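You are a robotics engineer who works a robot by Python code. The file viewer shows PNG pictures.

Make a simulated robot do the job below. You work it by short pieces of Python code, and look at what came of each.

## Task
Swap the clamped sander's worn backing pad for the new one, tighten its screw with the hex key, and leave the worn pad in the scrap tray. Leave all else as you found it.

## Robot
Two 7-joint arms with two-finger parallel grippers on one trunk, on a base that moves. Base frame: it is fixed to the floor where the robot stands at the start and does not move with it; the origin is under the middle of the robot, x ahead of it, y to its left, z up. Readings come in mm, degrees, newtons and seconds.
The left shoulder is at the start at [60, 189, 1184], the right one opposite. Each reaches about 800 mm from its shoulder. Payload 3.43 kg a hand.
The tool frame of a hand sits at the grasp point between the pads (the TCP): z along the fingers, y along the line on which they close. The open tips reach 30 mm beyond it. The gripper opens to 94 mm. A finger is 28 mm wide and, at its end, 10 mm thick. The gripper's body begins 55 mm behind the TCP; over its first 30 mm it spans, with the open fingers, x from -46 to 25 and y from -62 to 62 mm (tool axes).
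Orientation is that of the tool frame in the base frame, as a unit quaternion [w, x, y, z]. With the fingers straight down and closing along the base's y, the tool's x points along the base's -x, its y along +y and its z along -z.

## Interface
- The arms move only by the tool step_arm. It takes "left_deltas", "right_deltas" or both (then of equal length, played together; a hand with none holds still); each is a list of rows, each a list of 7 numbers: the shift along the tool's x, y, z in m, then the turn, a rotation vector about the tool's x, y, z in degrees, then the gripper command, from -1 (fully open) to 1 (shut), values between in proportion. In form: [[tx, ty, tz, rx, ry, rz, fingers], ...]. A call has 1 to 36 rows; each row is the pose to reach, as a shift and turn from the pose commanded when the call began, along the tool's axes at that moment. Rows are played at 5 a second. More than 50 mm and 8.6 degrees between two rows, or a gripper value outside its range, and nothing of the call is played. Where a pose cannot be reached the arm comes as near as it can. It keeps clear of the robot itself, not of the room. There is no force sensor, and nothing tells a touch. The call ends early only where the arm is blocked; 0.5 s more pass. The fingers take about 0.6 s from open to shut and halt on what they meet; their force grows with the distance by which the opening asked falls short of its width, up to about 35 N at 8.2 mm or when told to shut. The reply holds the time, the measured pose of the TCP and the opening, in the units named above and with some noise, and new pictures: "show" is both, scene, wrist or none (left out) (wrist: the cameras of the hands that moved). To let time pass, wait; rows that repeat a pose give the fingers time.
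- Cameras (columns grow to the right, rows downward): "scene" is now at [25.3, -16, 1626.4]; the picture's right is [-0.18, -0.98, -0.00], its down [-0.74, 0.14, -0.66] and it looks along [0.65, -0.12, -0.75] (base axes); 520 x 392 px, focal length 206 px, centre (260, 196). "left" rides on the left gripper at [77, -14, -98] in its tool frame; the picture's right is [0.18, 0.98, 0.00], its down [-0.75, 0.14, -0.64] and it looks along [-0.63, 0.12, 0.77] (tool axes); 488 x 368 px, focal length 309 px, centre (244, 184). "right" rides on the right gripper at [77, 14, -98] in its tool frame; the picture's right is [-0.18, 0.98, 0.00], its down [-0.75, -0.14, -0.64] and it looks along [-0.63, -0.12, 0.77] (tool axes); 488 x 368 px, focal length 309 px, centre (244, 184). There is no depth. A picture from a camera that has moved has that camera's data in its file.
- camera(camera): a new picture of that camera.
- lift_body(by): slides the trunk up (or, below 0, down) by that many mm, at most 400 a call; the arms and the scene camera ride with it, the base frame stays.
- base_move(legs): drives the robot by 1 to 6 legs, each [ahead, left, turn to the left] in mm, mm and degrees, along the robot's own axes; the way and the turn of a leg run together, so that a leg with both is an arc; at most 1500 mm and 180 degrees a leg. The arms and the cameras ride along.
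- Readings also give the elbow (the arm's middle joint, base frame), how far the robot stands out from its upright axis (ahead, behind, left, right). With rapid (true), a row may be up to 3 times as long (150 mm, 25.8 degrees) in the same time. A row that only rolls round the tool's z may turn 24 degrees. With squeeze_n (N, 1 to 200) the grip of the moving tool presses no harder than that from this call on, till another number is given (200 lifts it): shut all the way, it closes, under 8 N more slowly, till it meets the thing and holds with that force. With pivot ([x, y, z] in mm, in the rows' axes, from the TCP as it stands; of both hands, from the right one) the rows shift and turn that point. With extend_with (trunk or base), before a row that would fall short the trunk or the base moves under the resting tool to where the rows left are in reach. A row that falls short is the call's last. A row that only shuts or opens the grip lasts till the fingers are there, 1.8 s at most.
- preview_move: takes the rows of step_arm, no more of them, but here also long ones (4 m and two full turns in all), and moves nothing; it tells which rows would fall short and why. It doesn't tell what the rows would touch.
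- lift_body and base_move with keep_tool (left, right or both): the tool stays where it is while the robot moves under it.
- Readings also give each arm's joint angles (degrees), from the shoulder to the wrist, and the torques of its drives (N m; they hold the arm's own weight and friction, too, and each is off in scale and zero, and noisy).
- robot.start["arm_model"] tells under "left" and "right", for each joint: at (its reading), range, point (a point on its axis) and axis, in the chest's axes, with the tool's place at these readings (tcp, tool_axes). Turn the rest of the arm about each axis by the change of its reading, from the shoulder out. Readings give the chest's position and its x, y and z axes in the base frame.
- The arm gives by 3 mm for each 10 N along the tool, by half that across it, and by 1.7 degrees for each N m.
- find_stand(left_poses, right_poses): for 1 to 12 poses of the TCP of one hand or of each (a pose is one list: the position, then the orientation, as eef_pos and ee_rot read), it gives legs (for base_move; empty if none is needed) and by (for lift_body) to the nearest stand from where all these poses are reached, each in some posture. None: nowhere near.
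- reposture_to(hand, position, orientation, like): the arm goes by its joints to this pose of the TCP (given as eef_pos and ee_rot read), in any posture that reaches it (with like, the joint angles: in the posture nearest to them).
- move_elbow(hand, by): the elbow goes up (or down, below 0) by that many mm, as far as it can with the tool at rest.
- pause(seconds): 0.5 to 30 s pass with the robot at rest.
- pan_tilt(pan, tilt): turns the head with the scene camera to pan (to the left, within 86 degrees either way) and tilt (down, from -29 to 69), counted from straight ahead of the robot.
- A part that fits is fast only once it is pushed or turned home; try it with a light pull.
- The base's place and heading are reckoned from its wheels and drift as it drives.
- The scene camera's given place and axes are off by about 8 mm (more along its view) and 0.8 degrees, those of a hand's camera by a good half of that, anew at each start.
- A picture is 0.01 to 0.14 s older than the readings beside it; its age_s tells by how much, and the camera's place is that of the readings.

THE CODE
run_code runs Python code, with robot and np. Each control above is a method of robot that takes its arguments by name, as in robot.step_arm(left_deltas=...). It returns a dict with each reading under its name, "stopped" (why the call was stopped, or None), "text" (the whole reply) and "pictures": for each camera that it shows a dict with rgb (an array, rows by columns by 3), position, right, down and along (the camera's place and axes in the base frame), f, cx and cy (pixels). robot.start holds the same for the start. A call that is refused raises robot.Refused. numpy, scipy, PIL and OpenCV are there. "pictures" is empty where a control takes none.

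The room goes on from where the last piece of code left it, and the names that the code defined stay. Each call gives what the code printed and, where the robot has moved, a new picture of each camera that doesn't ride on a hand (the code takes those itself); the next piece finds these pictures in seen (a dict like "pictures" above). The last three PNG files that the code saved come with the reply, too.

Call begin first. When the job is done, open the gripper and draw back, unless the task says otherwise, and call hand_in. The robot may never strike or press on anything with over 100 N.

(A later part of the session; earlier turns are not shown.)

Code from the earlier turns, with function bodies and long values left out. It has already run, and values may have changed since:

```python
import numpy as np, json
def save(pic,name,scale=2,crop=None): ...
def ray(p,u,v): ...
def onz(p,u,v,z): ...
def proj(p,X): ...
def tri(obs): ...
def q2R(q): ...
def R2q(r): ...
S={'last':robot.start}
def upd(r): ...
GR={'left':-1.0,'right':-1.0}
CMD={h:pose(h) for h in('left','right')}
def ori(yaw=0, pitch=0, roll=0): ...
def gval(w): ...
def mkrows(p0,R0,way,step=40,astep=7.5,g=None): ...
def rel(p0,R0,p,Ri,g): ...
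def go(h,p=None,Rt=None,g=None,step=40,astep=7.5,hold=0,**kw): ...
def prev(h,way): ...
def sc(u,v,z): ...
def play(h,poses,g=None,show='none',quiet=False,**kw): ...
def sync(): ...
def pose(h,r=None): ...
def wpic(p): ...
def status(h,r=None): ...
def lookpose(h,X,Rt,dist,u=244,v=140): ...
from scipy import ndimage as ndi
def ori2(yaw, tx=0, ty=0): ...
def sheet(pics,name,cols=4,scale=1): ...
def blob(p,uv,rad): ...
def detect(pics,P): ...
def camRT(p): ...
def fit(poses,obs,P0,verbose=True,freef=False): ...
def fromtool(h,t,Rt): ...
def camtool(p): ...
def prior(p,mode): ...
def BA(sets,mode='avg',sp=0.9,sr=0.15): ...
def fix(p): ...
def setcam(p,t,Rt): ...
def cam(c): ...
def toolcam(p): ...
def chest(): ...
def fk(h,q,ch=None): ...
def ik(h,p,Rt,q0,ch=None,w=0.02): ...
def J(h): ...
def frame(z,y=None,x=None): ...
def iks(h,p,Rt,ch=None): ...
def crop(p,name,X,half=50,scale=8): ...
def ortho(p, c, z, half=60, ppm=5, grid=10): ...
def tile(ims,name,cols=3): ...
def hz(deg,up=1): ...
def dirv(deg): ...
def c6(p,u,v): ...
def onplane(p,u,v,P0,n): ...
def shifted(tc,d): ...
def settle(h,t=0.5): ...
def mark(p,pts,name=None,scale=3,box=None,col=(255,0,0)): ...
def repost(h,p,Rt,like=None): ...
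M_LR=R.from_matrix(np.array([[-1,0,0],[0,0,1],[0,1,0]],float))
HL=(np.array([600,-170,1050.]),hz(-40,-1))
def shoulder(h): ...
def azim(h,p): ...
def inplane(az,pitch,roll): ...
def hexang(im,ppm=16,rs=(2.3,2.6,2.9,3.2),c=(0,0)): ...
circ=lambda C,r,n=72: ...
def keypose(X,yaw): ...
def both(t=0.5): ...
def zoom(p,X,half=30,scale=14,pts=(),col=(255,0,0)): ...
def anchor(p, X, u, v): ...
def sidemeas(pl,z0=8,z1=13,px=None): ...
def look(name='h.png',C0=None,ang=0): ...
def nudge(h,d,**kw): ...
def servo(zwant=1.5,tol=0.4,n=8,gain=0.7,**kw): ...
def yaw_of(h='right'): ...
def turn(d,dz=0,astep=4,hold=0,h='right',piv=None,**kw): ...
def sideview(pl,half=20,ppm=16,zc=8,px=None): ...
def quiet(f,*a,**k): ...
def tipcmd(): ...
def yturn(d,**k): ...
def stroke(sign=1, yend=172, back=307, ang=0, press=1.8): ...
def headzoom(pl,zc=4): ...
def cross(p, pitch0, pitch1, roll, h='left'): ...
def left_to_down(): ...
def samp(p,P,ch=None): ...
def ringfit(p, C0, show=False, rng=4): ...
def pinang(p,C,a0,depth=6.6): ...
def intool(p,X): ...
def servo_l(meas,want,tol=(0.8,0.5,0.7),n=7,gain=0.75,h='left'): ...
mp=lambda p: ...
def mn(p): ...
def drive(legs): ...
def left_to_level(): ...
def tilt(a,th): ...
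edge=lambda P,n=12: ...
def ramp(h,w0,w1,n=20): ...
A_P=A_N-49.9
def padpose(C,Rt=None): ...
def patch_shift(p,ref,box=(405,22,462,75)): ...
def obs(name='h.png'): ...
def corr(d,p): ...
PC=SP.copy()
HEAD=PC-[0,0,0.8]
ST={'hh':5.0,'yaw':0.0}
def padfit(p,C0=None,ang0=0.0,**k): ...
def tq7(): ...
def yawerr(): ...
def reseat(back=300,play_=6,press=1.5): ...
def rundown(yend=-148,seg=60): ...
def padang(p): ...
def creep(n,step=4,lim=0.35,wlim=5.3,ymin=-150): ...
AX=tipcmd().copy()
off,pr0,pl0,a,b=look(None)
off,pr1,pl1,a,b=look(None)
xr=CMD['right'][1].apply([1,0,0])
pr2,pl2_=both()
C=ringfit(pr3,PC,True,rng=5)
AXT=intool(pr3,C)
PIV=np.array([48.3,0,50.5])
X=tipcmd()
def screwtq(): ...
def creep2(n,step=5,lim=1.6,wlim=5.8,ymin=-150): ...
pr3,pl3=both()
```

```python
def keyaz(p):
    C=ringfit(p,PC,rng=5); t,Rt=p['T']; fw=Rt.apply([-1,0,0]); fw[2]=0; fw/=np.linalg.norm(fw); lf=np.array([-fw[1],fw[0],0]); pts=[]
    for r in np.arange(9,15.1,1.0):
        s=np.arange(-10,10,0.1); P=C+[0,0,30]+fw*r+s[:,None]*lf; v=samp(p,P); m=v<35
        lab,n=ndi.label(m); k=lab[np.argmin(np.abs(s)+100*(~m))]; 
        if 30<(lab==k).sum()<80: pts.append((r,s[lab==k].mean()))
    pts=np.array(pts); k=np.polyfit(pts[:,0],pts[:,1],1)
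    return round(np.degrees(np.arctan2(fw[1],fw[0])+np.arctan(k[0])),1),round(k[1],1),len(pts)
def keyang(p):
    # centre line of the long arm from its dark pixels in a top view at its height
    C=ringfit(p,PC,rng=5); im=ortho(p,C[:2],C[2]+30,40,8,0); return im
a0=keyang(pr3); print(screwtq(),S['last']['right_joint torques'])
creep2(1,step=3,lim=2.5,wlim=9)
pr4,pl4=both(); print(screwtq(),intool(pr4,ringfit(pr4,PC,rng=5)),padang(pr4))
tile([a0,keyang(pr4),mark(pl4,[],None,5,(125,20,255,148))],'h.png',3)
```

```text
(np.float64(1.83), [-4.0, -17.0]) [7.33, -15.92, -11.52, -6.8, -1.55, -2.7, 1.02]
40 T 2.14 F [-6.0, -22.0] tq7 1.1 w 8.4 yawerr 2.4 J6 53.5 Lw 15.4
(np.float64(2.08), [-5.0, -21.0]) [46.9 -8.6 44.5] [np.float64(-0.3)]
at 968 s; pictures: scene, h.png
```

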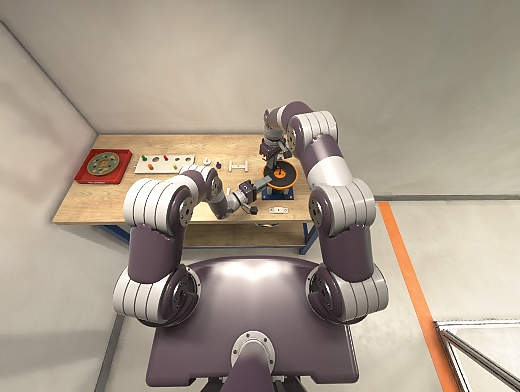

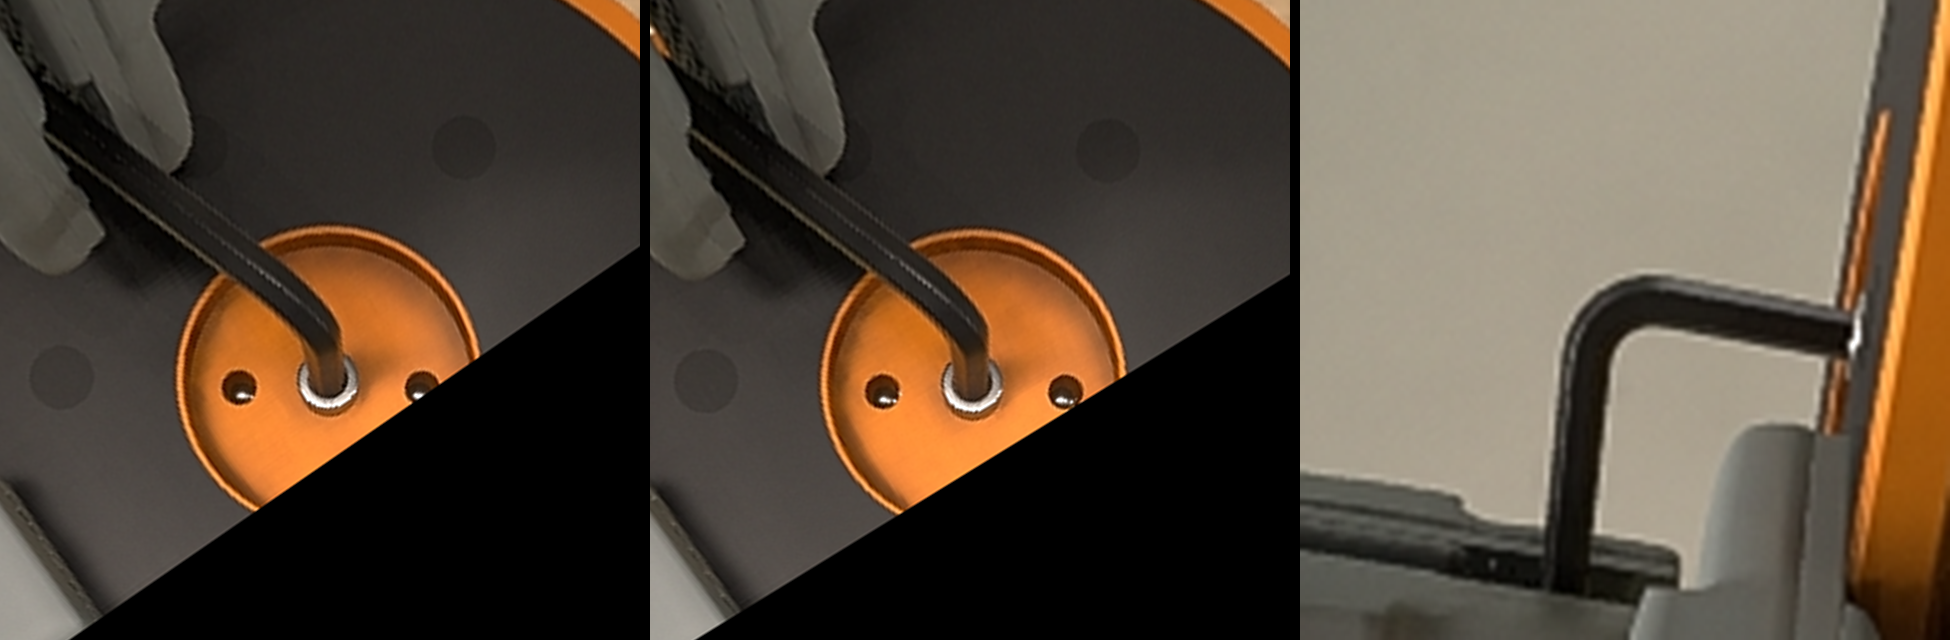

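```python
for i in range(10):
    yturn(2.5,astep=1.25,hold=1,quiet=True); T,F=screwtq(); print('unload',ST['yaw'],T,F,tq7(),S['last']['right_grip_width'])
    if T<0.15 and tq7()<0.12: break
pr5,pl5=both(); print(intool(pr5,ringfit(pr5,PC,rng=5)))
nudge('right',[0,0,5],step=1); print(S['last']['right_joint torques'])
pr6,pl6=both()
tile([mark(pl5,[],None,5,(125,20,255,150)),mark(pl6,[],None,5,(125,20,255,150)),mark(pr6,[],None,5,(175,0,305,130))],'h.png',3)
```

```text
unload 42.5 1.78 [-3.0, -17.0] 0.95 7.1
unload 45.0 1.55 [-2.0, -14.0] 0.9 6.3
unload 47.5 1.33 [-2.0, -9.0] 0.93 4.6
unload 50.0 0.71 [-4.0, -3.0] 0.56 4.0
unload 52.5 0.12 [-1.0, -0.0] 0.13 3.8
unload 55.0 -0.06 [2.0, 0.0] -0.05 3.8
[48.3 -0.2 44.1]
right t 974.4 pos [ 662.5 -246.2  988.5] err [ 0.   0.3 -2.1] rerr [0.1 0.  0.4] w 3.8 J [-13.9, 48.3, 19.3, 60.8, 0.1, 51.5, -42.0] stop None
[-0.69, -17.73, -11.85, -5.43, -0.02, 0.02, 0.03]
at 975 s; pictures: scene, h.png
```

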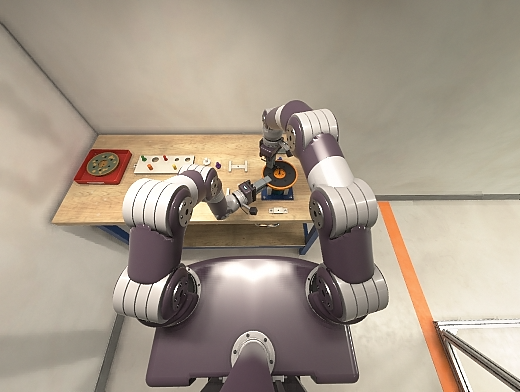

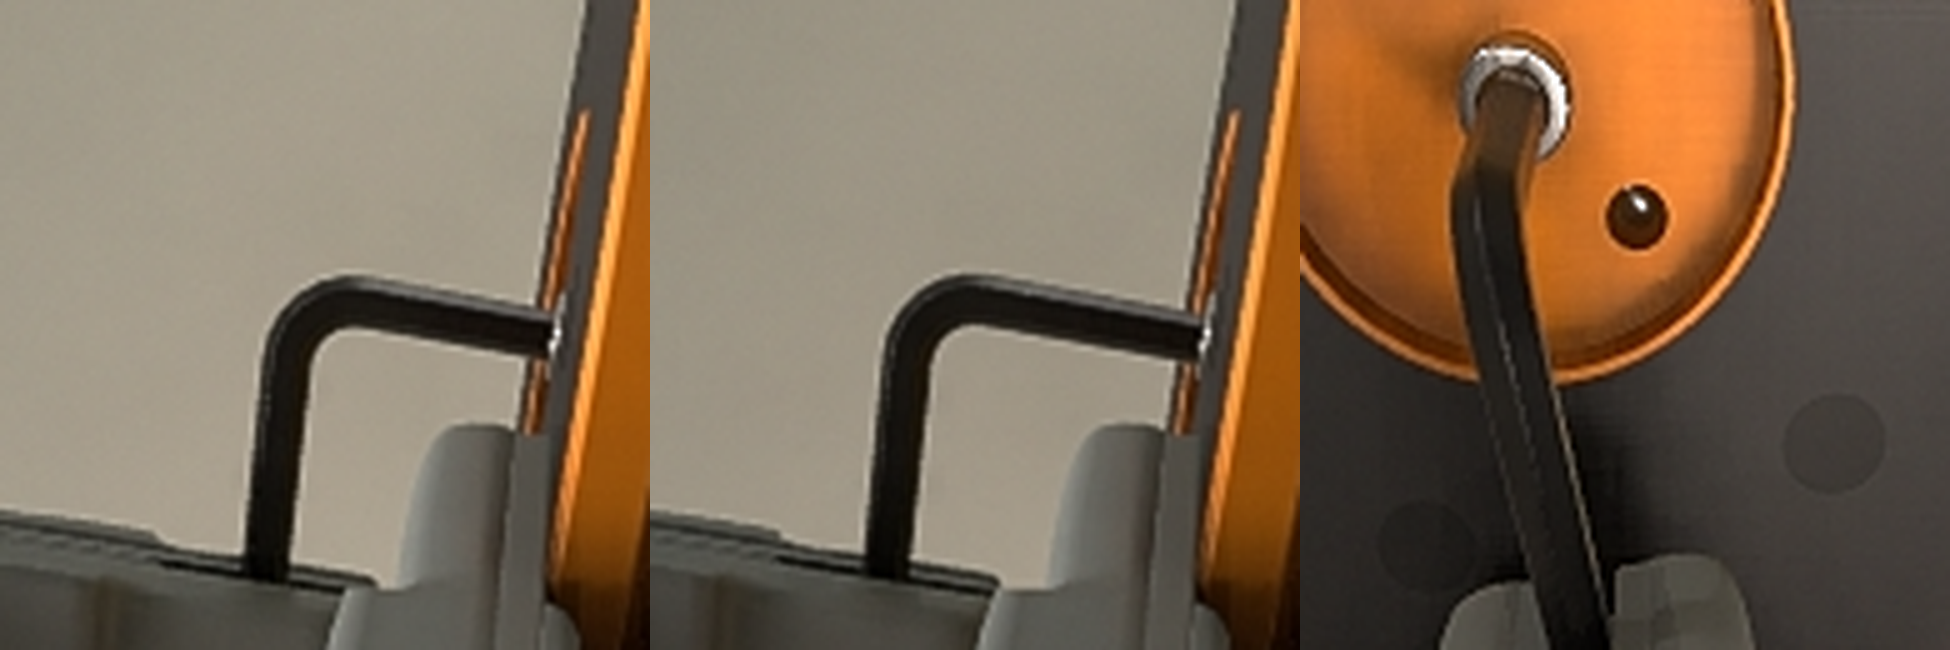

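```python
nudge('right',[0,0,8],step=1.5,quiet=True); pr7,pl7=both(); status('right')
go('right',CMD['right'][0]+[-25,-30,20],step=10)
t0=S['last']['left_joint torques']; z0=pose('left')[0][2]; la=cam('left'); ra=cam('right')
nudge('left',[0,0,2.5],step=0.8,hold=2); lb=settle('left'); rb=cam('right'); print(t0,S['last']['left_joint torques'],'rise',pose('left')[0][2]-z0)
print(ringfit(ra,PC,rng=5),ringfit(rb,PC,rng=5))
nudge('left',[0,0,-2.5],step=0.8,hold=2,quiet=True)
tile([mark(p,[],None,4,(160,0,320,160)) for p in(pl7,la,lb)],'h.png',3)
```

```text
right t 976.9 pos [ 664.7 -245.8  998. ] err [ 2.2  0.7 -0.6] rerr [-0.1  0.2  0.5] w 3.8 J [-13.9, 47.9, 18.8, 60.7, 0.0, 52.7, -41.9] stop None
right t 978.4 pos [ 638.8 -274.  1019.9] err [1.3 2.5 1.3] rerr [-0.1  0.2  0.5] w 3.8 J [-11.2, 38.3, 22.4, 69.9, 0.0, 49.5, -44.5] stop None
left t 979.6 pos [ 591.7 -216.9  933.8] err [ 1.   1.6 -3.4] rerr [0.1 0.1 0.1] w 15.4 J [-11.2, 50.9, 65.7, 57.6, -43.3, -85.7, 93.9] stop None
[-0.36, -14.12, -6.61, -1.78, 0.02, -1.42, 0.04] [-0.22, -18.12, -9.84, -4.01, 0.24, -3.73, 0.04] rise 0.10000000000002274
[ 637.3 -284.6  943.2] [ 637.1 -284.6  942.9]
at 982 s; pictures: scene, h.png
```

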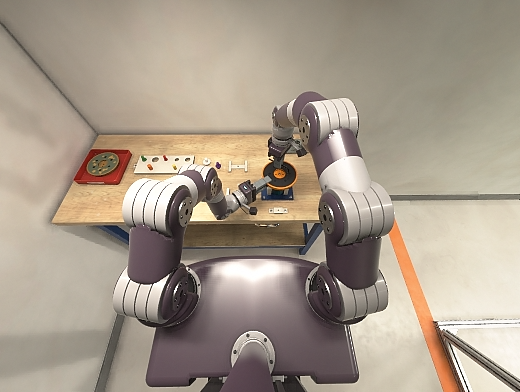

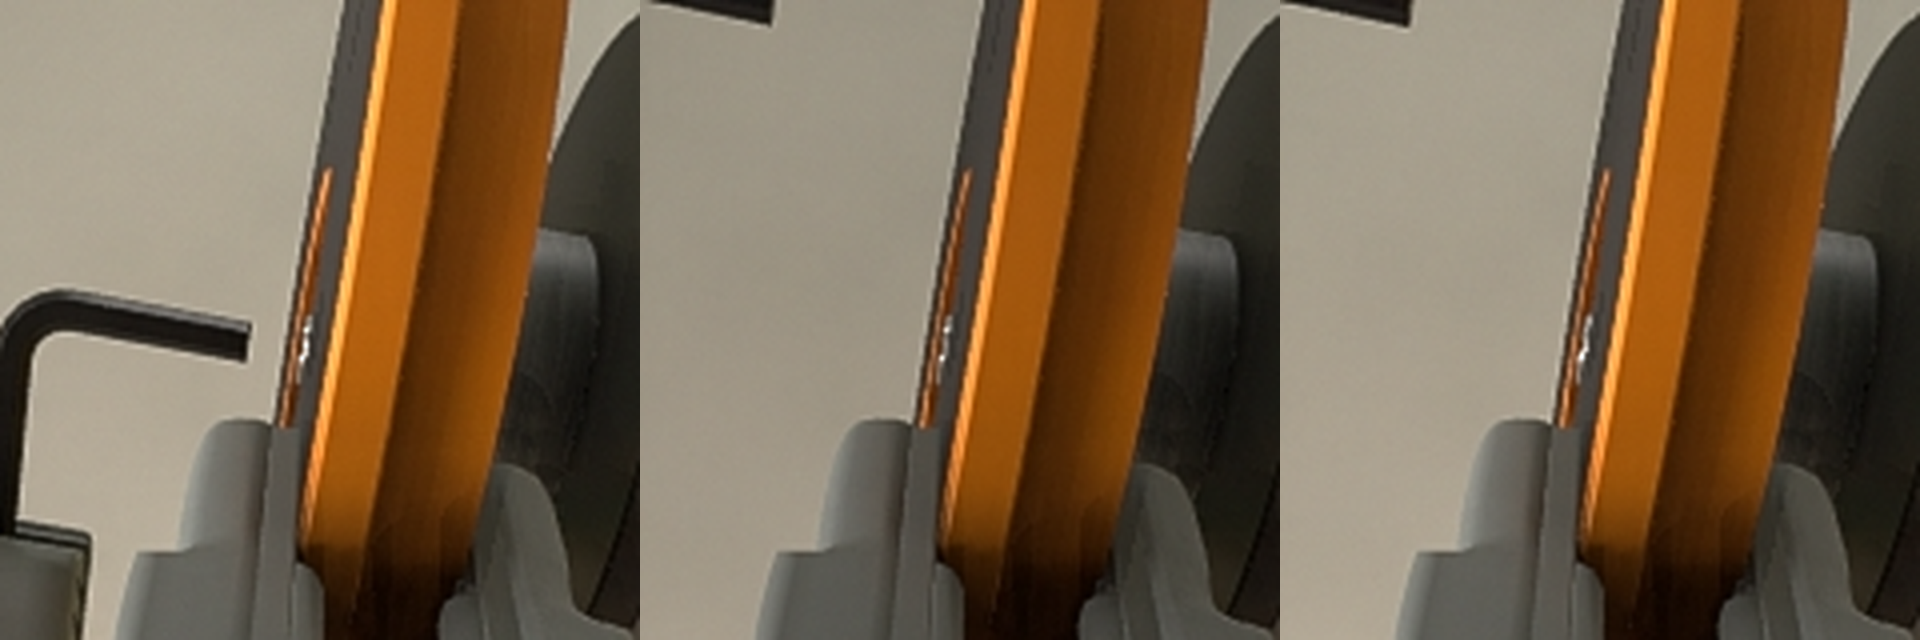

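```python
ramp('left',14,34,8)
go('left',CMD['left'][0]-dirv(A_P)*55,step=12,quiet=True)
nudge('left',[0,0,70],step=20,quiet=True)
go('left',[500,-130,1020],hz(-40,-1))
go('right',[580,-420,1030],ori(0))
upd(robot.lift_body(by=35))
for h in CMD: CMD[h]=(pose(h)[0],CMD[h][1])
r=drive([[85,50,0]])
status('left');status('right')
```

```text
left t 983.7 pos [ 592.1 -217.4  934.2] err [ 1.4  1.1 -0.5] rerr [0.  0.3 0.1] w 34.0 J [-11.2, 51.1, 65.5, 57.5, -43.3, -85.5, 94.2] stop None
left t 987.4 pos [ 499.6 -129.7 1018.4] err [-0.4  0.3 -1.6] rerr [ 0.1  0.4 -0. ] w 34.0 J [-3.3, 16.2, 84.5, 90.5, -36.8, -98.8, 83.4] stop None
right t 989.8 pos [ 582.1 -422.3 1030.5] err [ 2.1 -2.3  0.5] rerr [-0.1  0.5  0.5] w 3.8 J [7.2, 24.0, 30.3, 83.2, -0.1, 43.0, -8.0] stop None
base None [212.9, -79.5, 12.8] [ 192.  -124.7 1234. ]
left t 992.6 pos [ 583.1  -79.6 1052.4] err [0. 0. 0.] rerr [-0.   0.1  0. ] w 34.0 J [-3.3, 16.4, 83.7, 91.5, -36.8, -99.3, 83.1] stop None
right t 992.6 pos [ 665.6 -369.7 1064.9] err [0. 0. 0.] rerr [-0.1  0.2  0.5] w 3.8 J [7.3, 23.6, 30.2, 83.6, 0.1, 42.9, -8.1] stop None
at 993 s; pictures: scene
```

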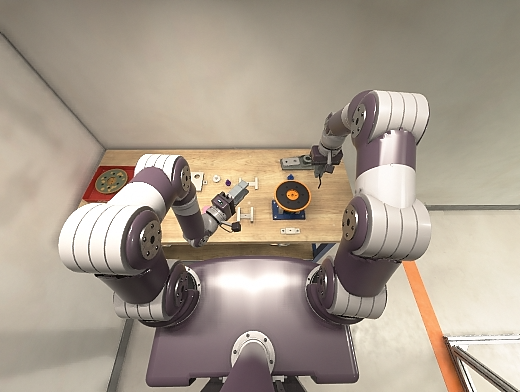

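```python
status('left'); status('right')
print(HL[0], HL[1].as_matrix(), M_LR.as_matrix())
```

```text
left t 992.6 pos [ 583.1  -79.6 1052.4] err [0. 0. 0.] rerr [-0.   0.1  0. ] w 34.0 J [-3.3, 16.4, 83.7, 91.5, -36.8, -99.3, 83.1] stop None
right t 992.6 pos [ 665.6 -369.7 1064.9] err [0. 0. 0.] rerr [-0.1  0.2  0.5] w 3.8 J [7.3, 23.6, 30.2, 83.6, 0.1, 42.9, -8.1] stop None
[ 600. -170. 1050.] [[-0.6  0.   0.8]
 [-0.8  0.  -0.6]
 [ 0.  -1.   0. ]] [[-1.  0.  0.]
 [ 0.  0.  1.]
 [ 0.  1.  0.]]
at 993 s; pictures: none, as the robot has not moved
```

```python
zL=HL[1].apply([0,0,1])
pR=HL[0]+HL[1].apply([-33.5,-15,24.5]); RR=HL[1]*M_LR
print(pR)
go('left',HL[0]-75*zL,HL[1])
r=prev('right',[(np.array([640,-280,1065.]),ori(-60)),(pR,RR)])
```

```text
[ 640.3 -160.1 1065. ]
STOPPED None [('left hand out of reach, approached as far as the arm can', "row 2 (row 2: the arm would meet the robot's body; short by 4.0 mm and 0.0 degrees)")]
left t 993.6 pos [ 547.  -118.9 1049.2] err [ 4.5  2.9 -0.8] rerr [0.1 0.3 0.3] w 34.0 J [-20.0, 16.0, 86.6, 94.3, -20.3, -105.8, 84.2] stop None
every row is in reach
at 994 s; pictures: scene
```

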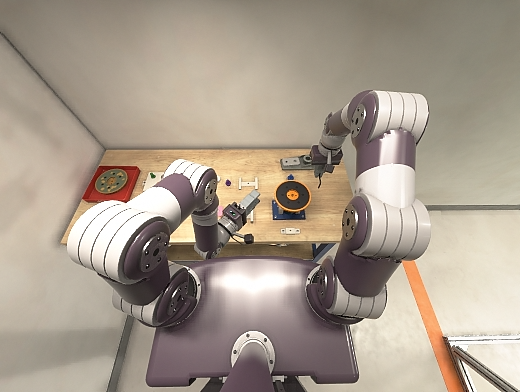

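```python
print(CMD['left'][0], S['fail'])
S['fail']=False
go('left',HL[0]-60*zL,HL[1])
go('right',[640,-280,1065.],ori(-60))
go('right',pR+[0,0,0],RR)
a,b=both()
def keypts_R(T):
    t,Rt=T
    return [t+Rt.apply(v) for v in ([48.5,0,48.6],[48.5,0,15],[-45.3,0,15],[-33.5,0,15])]
kp=keypts_R(a['T'])
print([intool(b,k).round(1) for k in kp])
tile([mark(a,kp,scale=2),mark(b,kp,scale=2)],'h.png',2)
```

```text
[ 547.  -118.9 1049.2] True
left t 994.3 pos [ 551.3 -132.1 1049.6] err [-2.7 -0.6 -0.4] rerr [ 0.1 -0.4 -0.3] w 34.0 J [-22.9, 16.8, 85.5, 92.9, -17.7, -104.8, 85.2] stop None
right t 996.6 pos [ 641.5 -280.2 1065.7] err [ 1.5 -0.2  0.7] rerr [-0.1  0.5  0.8] w 3.8 J [-5.2, 18.6, 32.5, 89.7, 0.1, 39.5, 64.1] stop None
right t 999.2 pos [ 639.2 -160.5 1066.1] err [-1.1 -0.4  1.1] rerr [0.2 0.4 0.5] w 3.8 J [-21.7, 23.7, 29.8, 84.1, 0.6, 42.7, 150.6] stop None
[array([-82. ,  33.8,  85.4]), array([-82.3,   0.2,  85.8]), array([11.5, -0.5, 87. ]), array([-0.3, -0.4, 86.9])]
at 1000 s; pictures: scene, h.png
```

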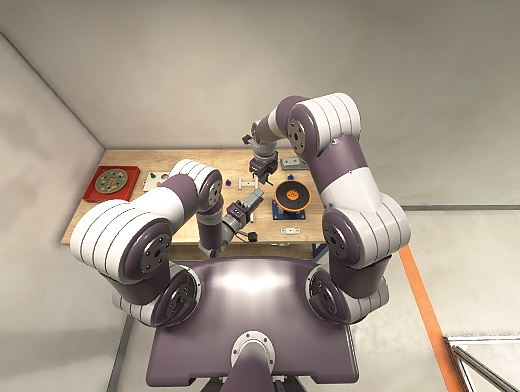

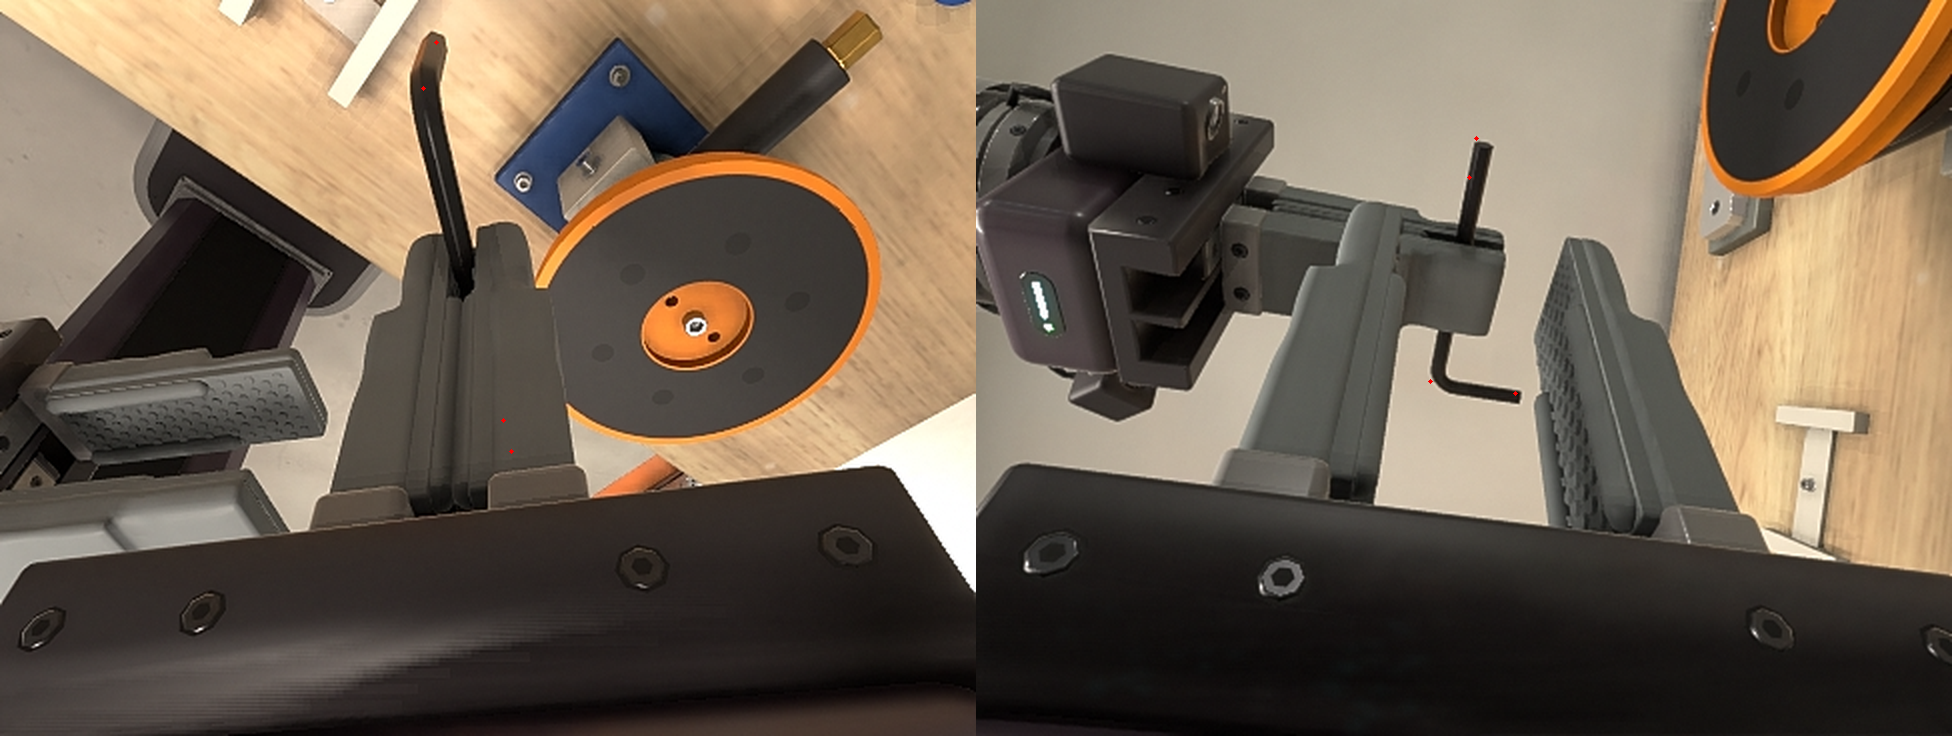

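```python
go('left',HL[0]-22*zL,HL[1],step=12)
a,b=both()
kp=keypts_R(a['T'])
print([intool(b,k).round(1) for k in kp])
tile([mark(a,kp,scale=2),mark(b,kp,scale=2)],'h.png',2)
mark(b,kp,'z.png',scale=5,box=(150,20,380,280))
```

```text
left t 1000.9 pos [ 582.  -155.9 1050. ] err [-1.2  0.  -0. ] rerr [-0.  -0.4 -0.3] w 34.0 J [-26.2, 19.2, 81.1, 88.7, -14.0, -99.1, 87.6] stop None
[array([-81.6,  35. ,  47.3]), array([-81.9,   1.5,  47.7]), array([11.9,  0.7, 49. ]), array([ 0.1,  0.8, 48.8])]
at 1001 s; pictures: scene, h.png, z.png
```

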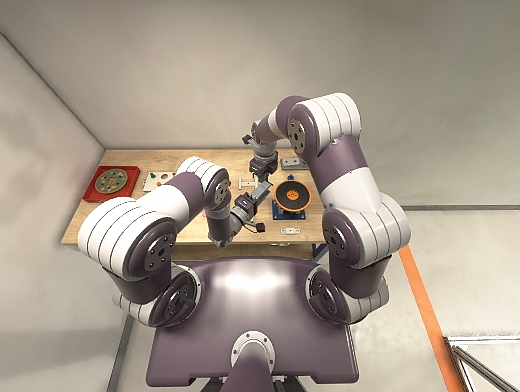

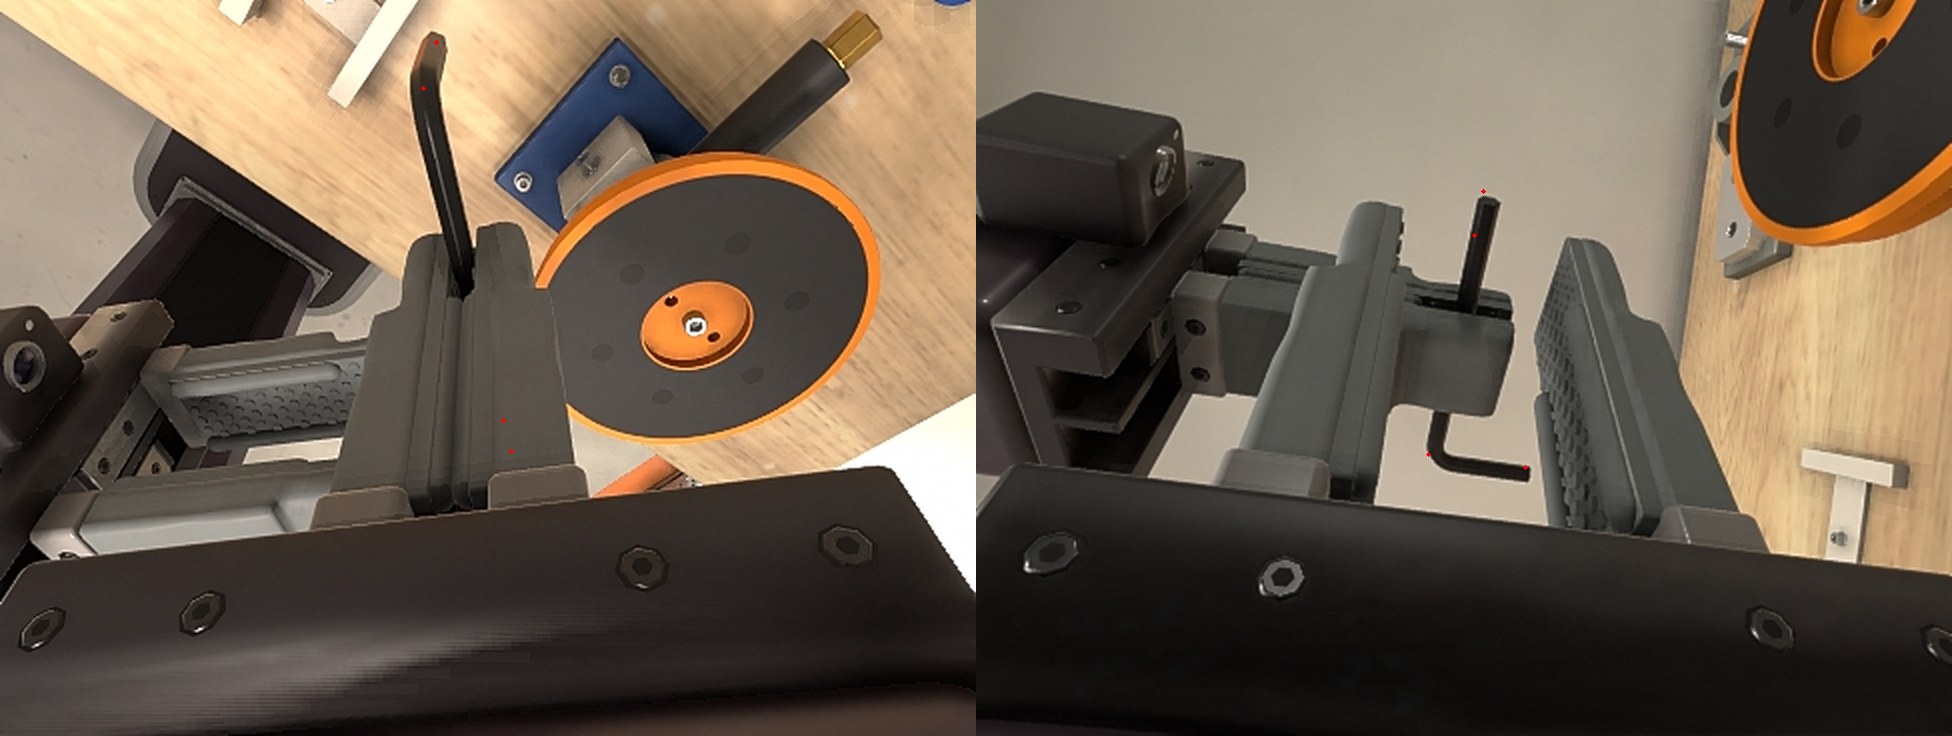

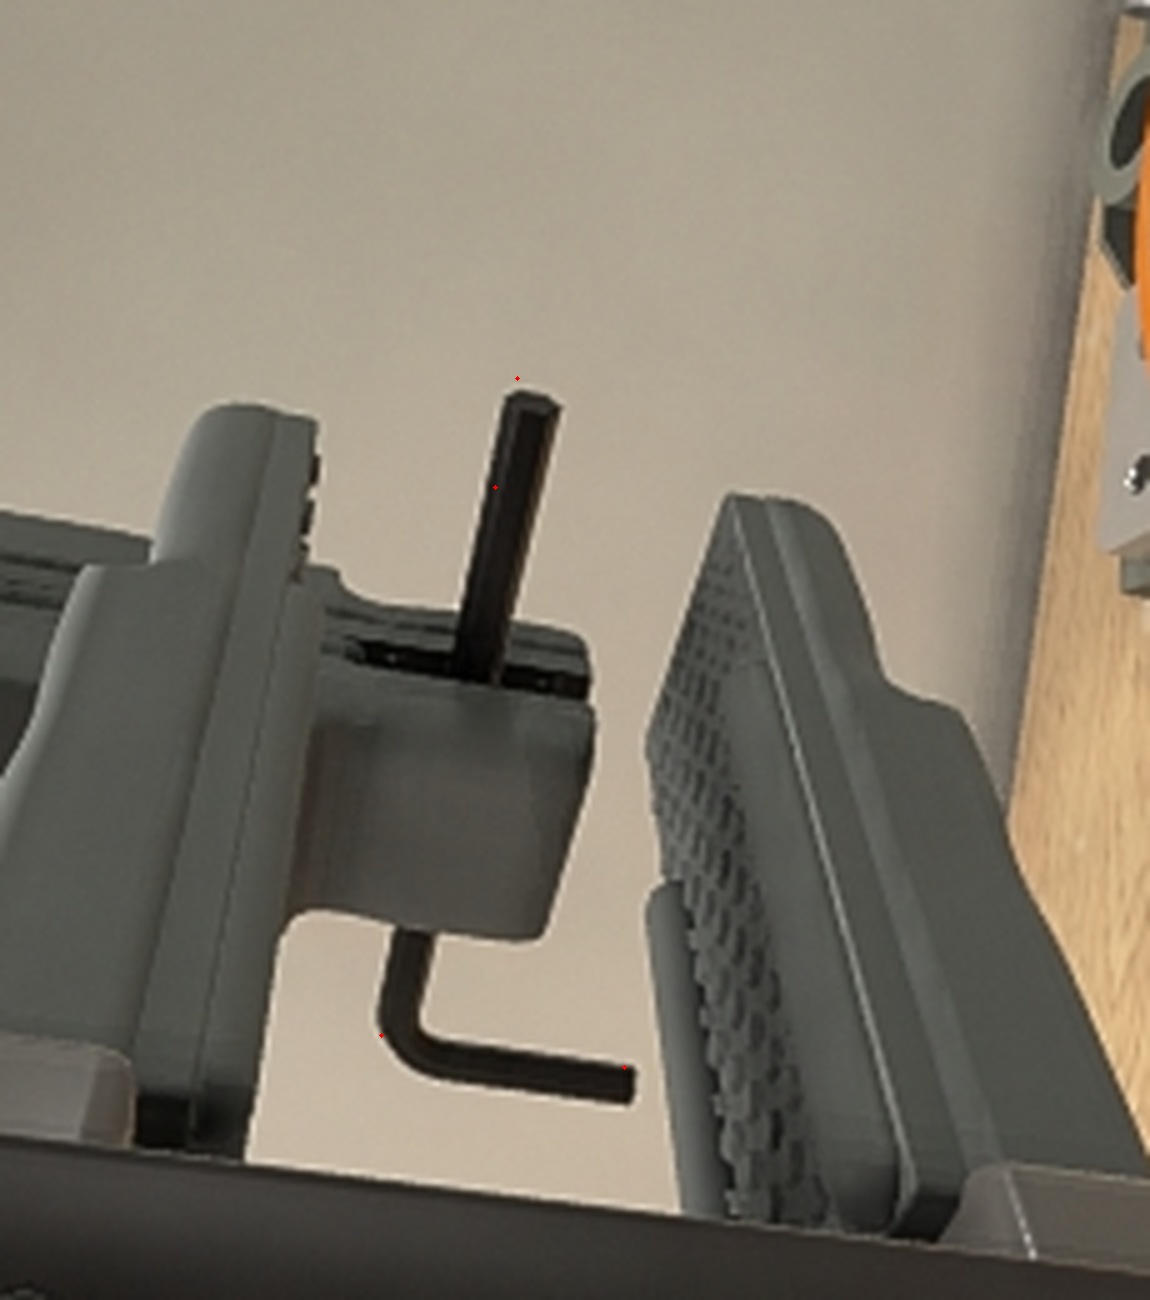

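```python
go('left',HL[0]-0*zL+[0,0,-2],HL[1],step=8)
a,b=both()
kp=keypts_R(a['T'])
print([intool(b,k).round(1) for k in kp])
t,Rt=b['T']
fing=[t+Rt.apply([x,y,29]) for x in (-14,14) for y in (-17,17)]
tile([mark(a,kp,scale=2),mark(b,kp,scale=2)],'h.png',2)
mark(b,kp+fing,'z.png',scale=5,box=(150,50,380,310))
```

```text
left t 1002.4 pos [ 600.5 -171.4 1049.9] err [ 0.5 -1.4  1.9] rerr [-0.  -0.4 -0.3] w 34.0 J [-27.6, 21.1, 78.6, 85.7, -12.5, -95.7, 88.6] stop None
[array([-81.6,  34.6,  23.2]), array([-81.8,   1. ,  23.6]), array([12. ,  0.2, 24.9]), array([ 0.2,  0.3, 24.8])]
at 1003 s; pictures: scene, h.png, z.png
```

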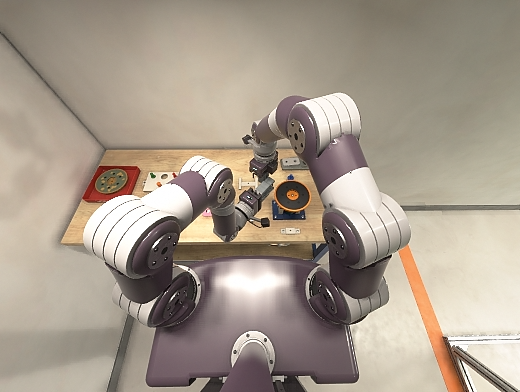

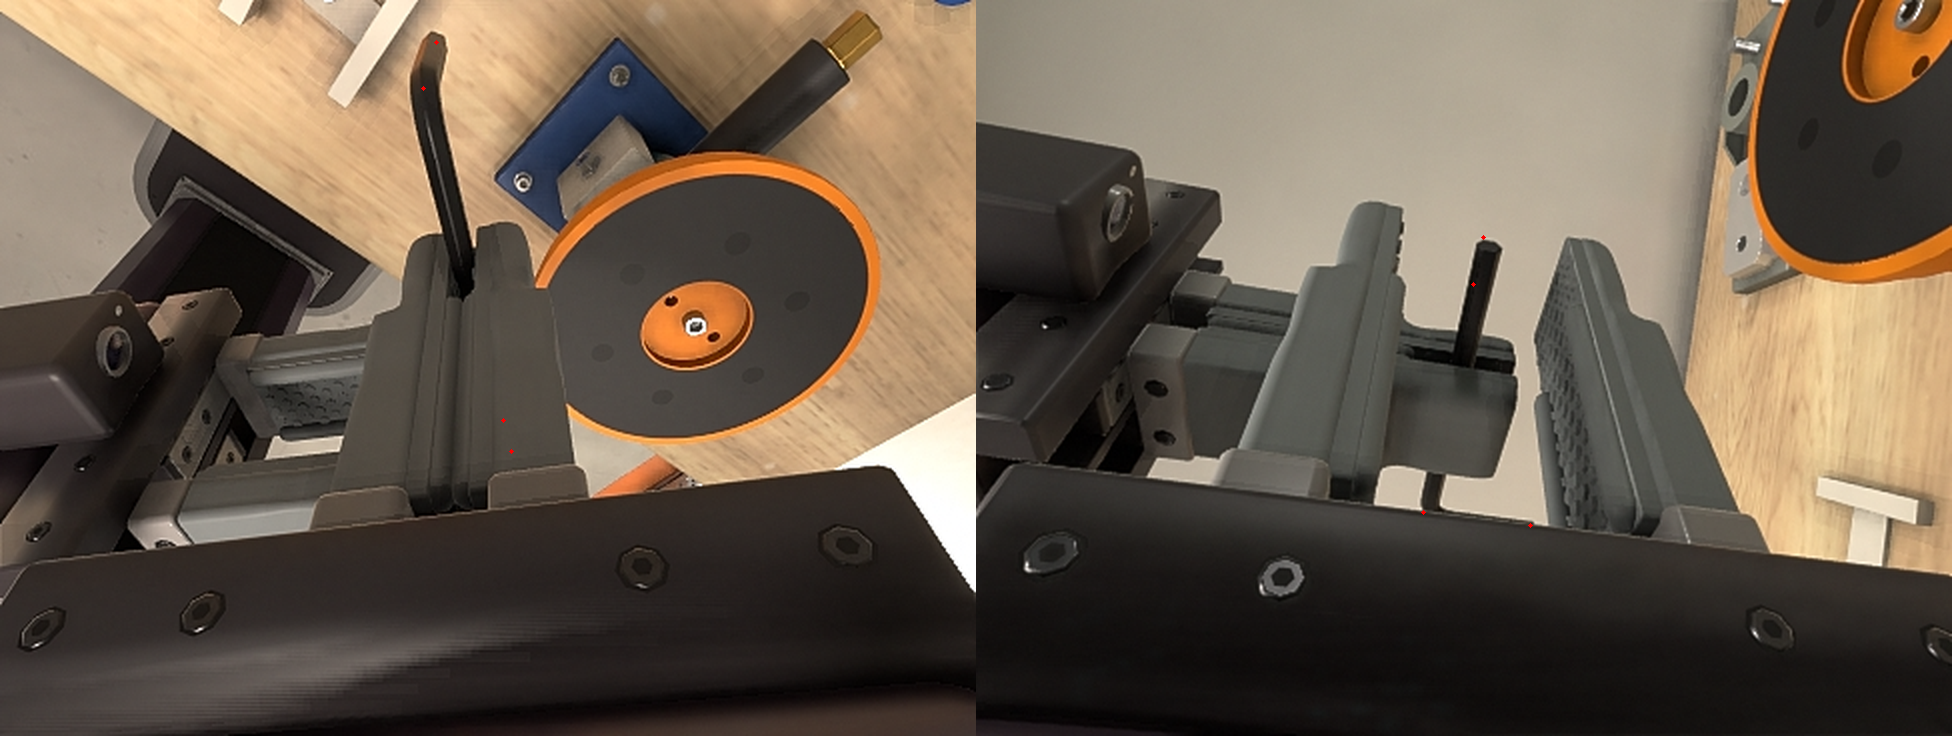

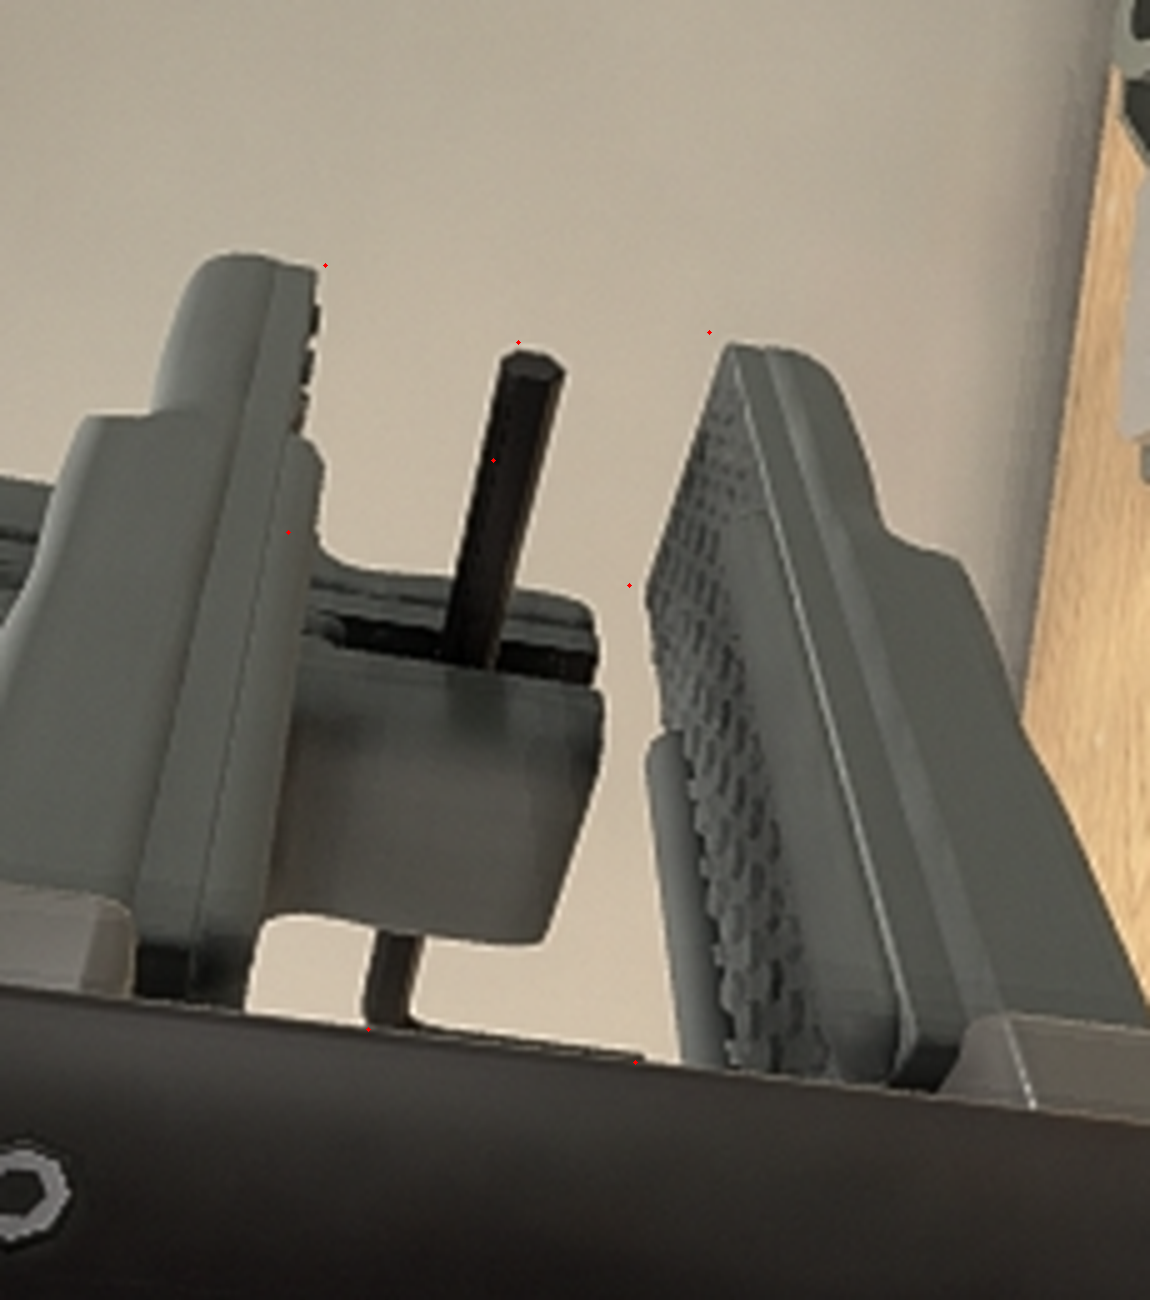

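```python
nudge('left',[0,0,-1])
ramp('left',34,10,6)
a,b=both(0.5)
i1=mark(b,[],scale=4,box=(150,50,380,310))
ramp('left',10,0,8)
upd(robot.step_arm(left_deltas=[[0,0,0,0,0,0,1]]*4,show='none')); GR['left']=1
a,b=both(0.5)
status('left');status('right')
tile([i1,mark(b,[],scale=4,box=(150,50,380,310))],'z.png',2)
```

```text
left t 1003.4 pos [ 599.4 -170.7 1048.7] err [-0.6 -0.7  1.7] rerr [ 0.1 -0.4 -0.3] w 34.0 J [-27.7, 21.2, 78.8, 85.7, -12.3, -95.8, 88.5] stop None
left t 1005.3 pos [ 598.4 -169.2 1050.1] err [-1.6  0.8  3.1] rerr [-0.   0.1 -0.3] w 10.2 J [-27.5, 21.1, 78.7, 85.9, -12.6, -95.6, 88.7] stop None
left t 1007.9 pos [ 598.9 -169.1 1050.1] err [-1.1  0.9  3.1] rerr [-0.3 -0.  -0.3] w 4.4 J [-27.4, 21.3, 78.7, 85.7, -12.6, -95.8, 88.9] stop None
left t 1009.3 pos [ 598.8 -169.2 1050.1] err [-1.2  0.8  3.1] rerr [-0.3 -0.  -0.3] w 4.2 J [-27.4, 21.3, 78.7, 85.7, -12.6, -95.8, 88.9] stop None
right t 1009.3 pos [ 639.4 -160.4 1066.3] err [-0.9 -0.3  1.3] rerr [0.  0.3 0.7] w 3.8 J [-21.8, 23.5, 29.9, 84.2, 0.3, 42.5, 150.8] stop None
at 1009 s; pictures: scene, z.png
```

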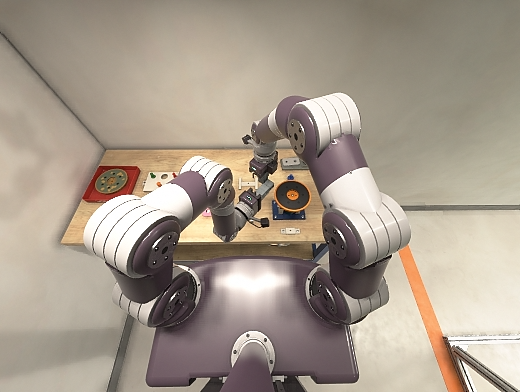

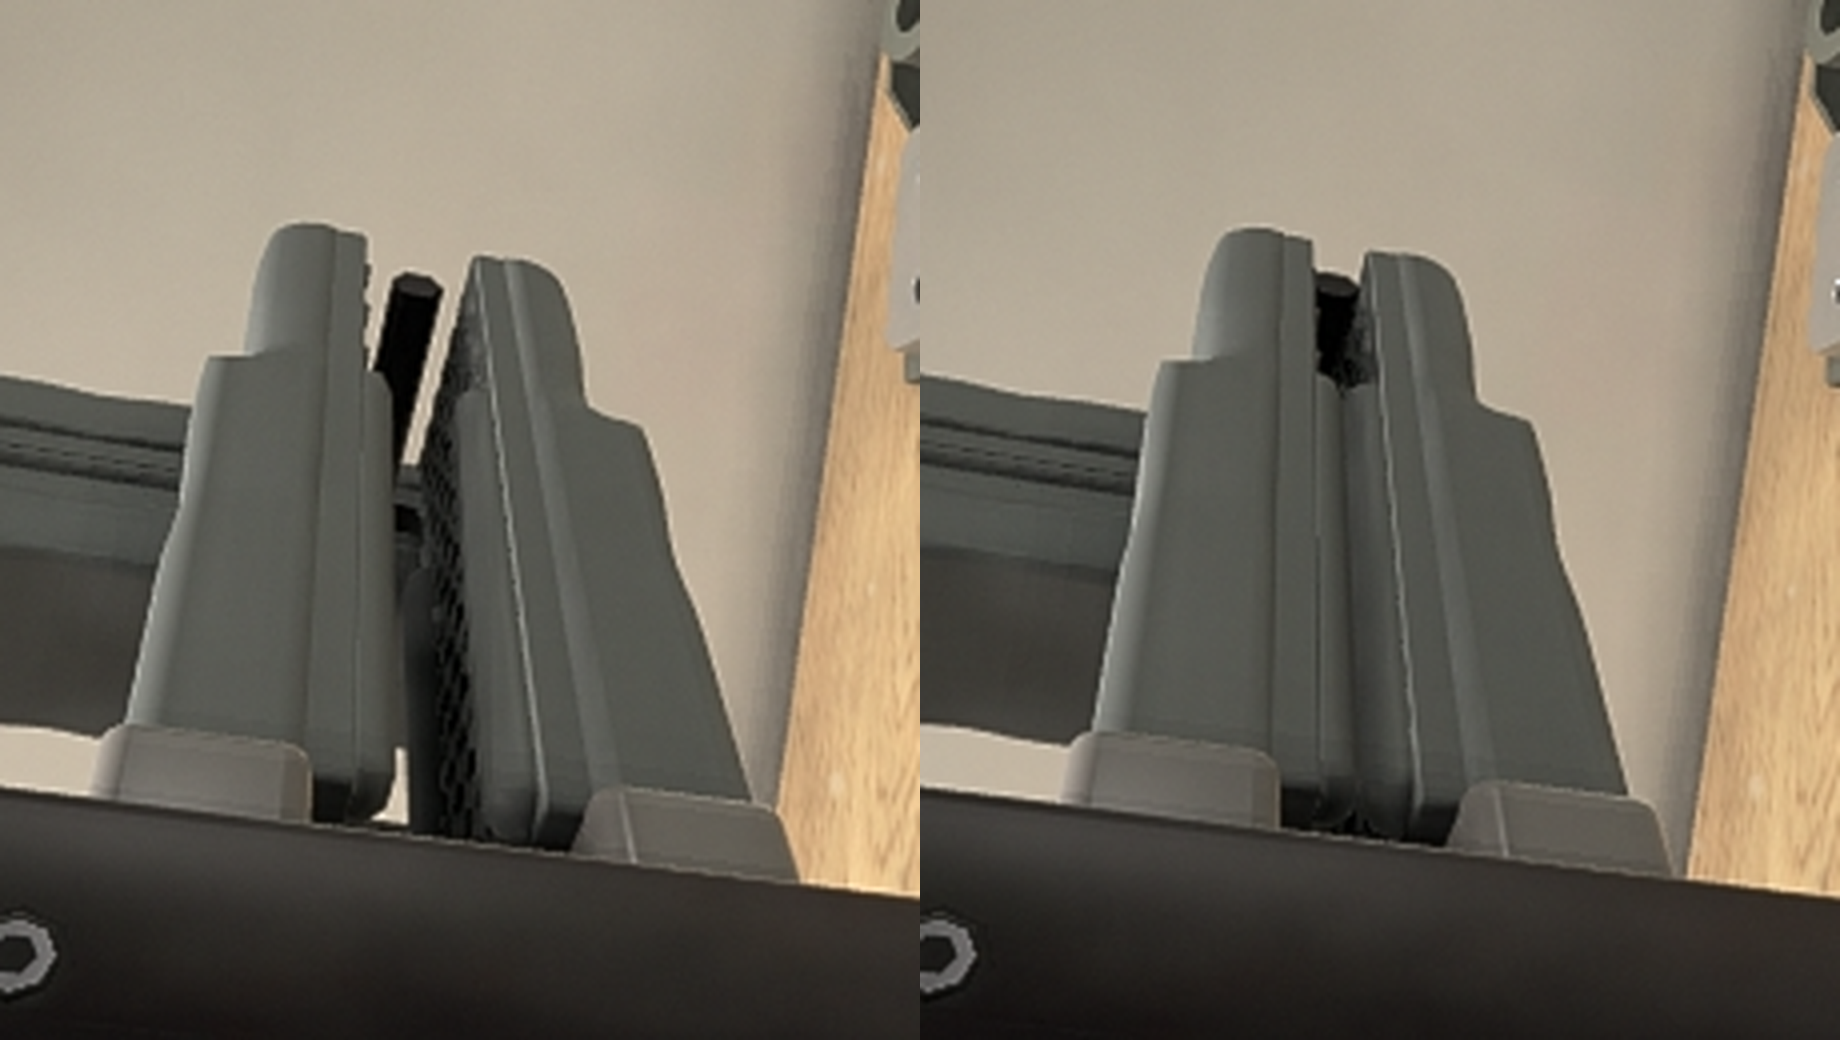

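```python
upd(robot.step_arm(left_deltas=[[0,0,0,0,0,0,1]]*3,squeeze_n=200,show='none')); status('left')
ramp('right',4,24,8)
a,b=both(0.5); i1=mark(a,[],scale=2)
nudge('right',[0,0,35],step=10)
a,b=both(0.5)
status('left')
tile([i1,mark(a,[],scale=2),mark(b,[],scale=2)],'h.png',2)
```

```text
left t 1010.0 pos [ 598.8 -169.2 1050.1] err [-1.2  0.8  3.1] rerr [-0.3 -0.  -0.3] w 4.2 J [-27.4, 21.3, 78.7, 85.7, -12.6, -95.8, 88.9] stop None
right t 1011.8 pos [ 639.4 -160.1 1066.2] err [-0.9 -0.   1.2] rerr [0.3 0.5 0.7] w 24.1 J [-21.7, 23.7, 29.8, 84.0, 0.6, 42.7, 150.5] stop None
right t 1013.5 pos [ 640.1 -159.9 1100.2] err [-0.2  0.1  0.2] rerr [0.4 0.4 0.7] w 24.1 J [-21.7, 20.7, 27.6, 84.4, 0.5, 47.5, 150.5] stop None
left t 1014.0 pos [ 598.7 -169.3 1050.1] err [-1.3  0.7  3.1] rerr [-0.1 -0.3 -0.3] w 4.2 J [-27.4, 21.2, 78.7, 85.7, -12.7, -95.8, 88.7] stop None
at 1014 s; pictures: scene, h.png
```

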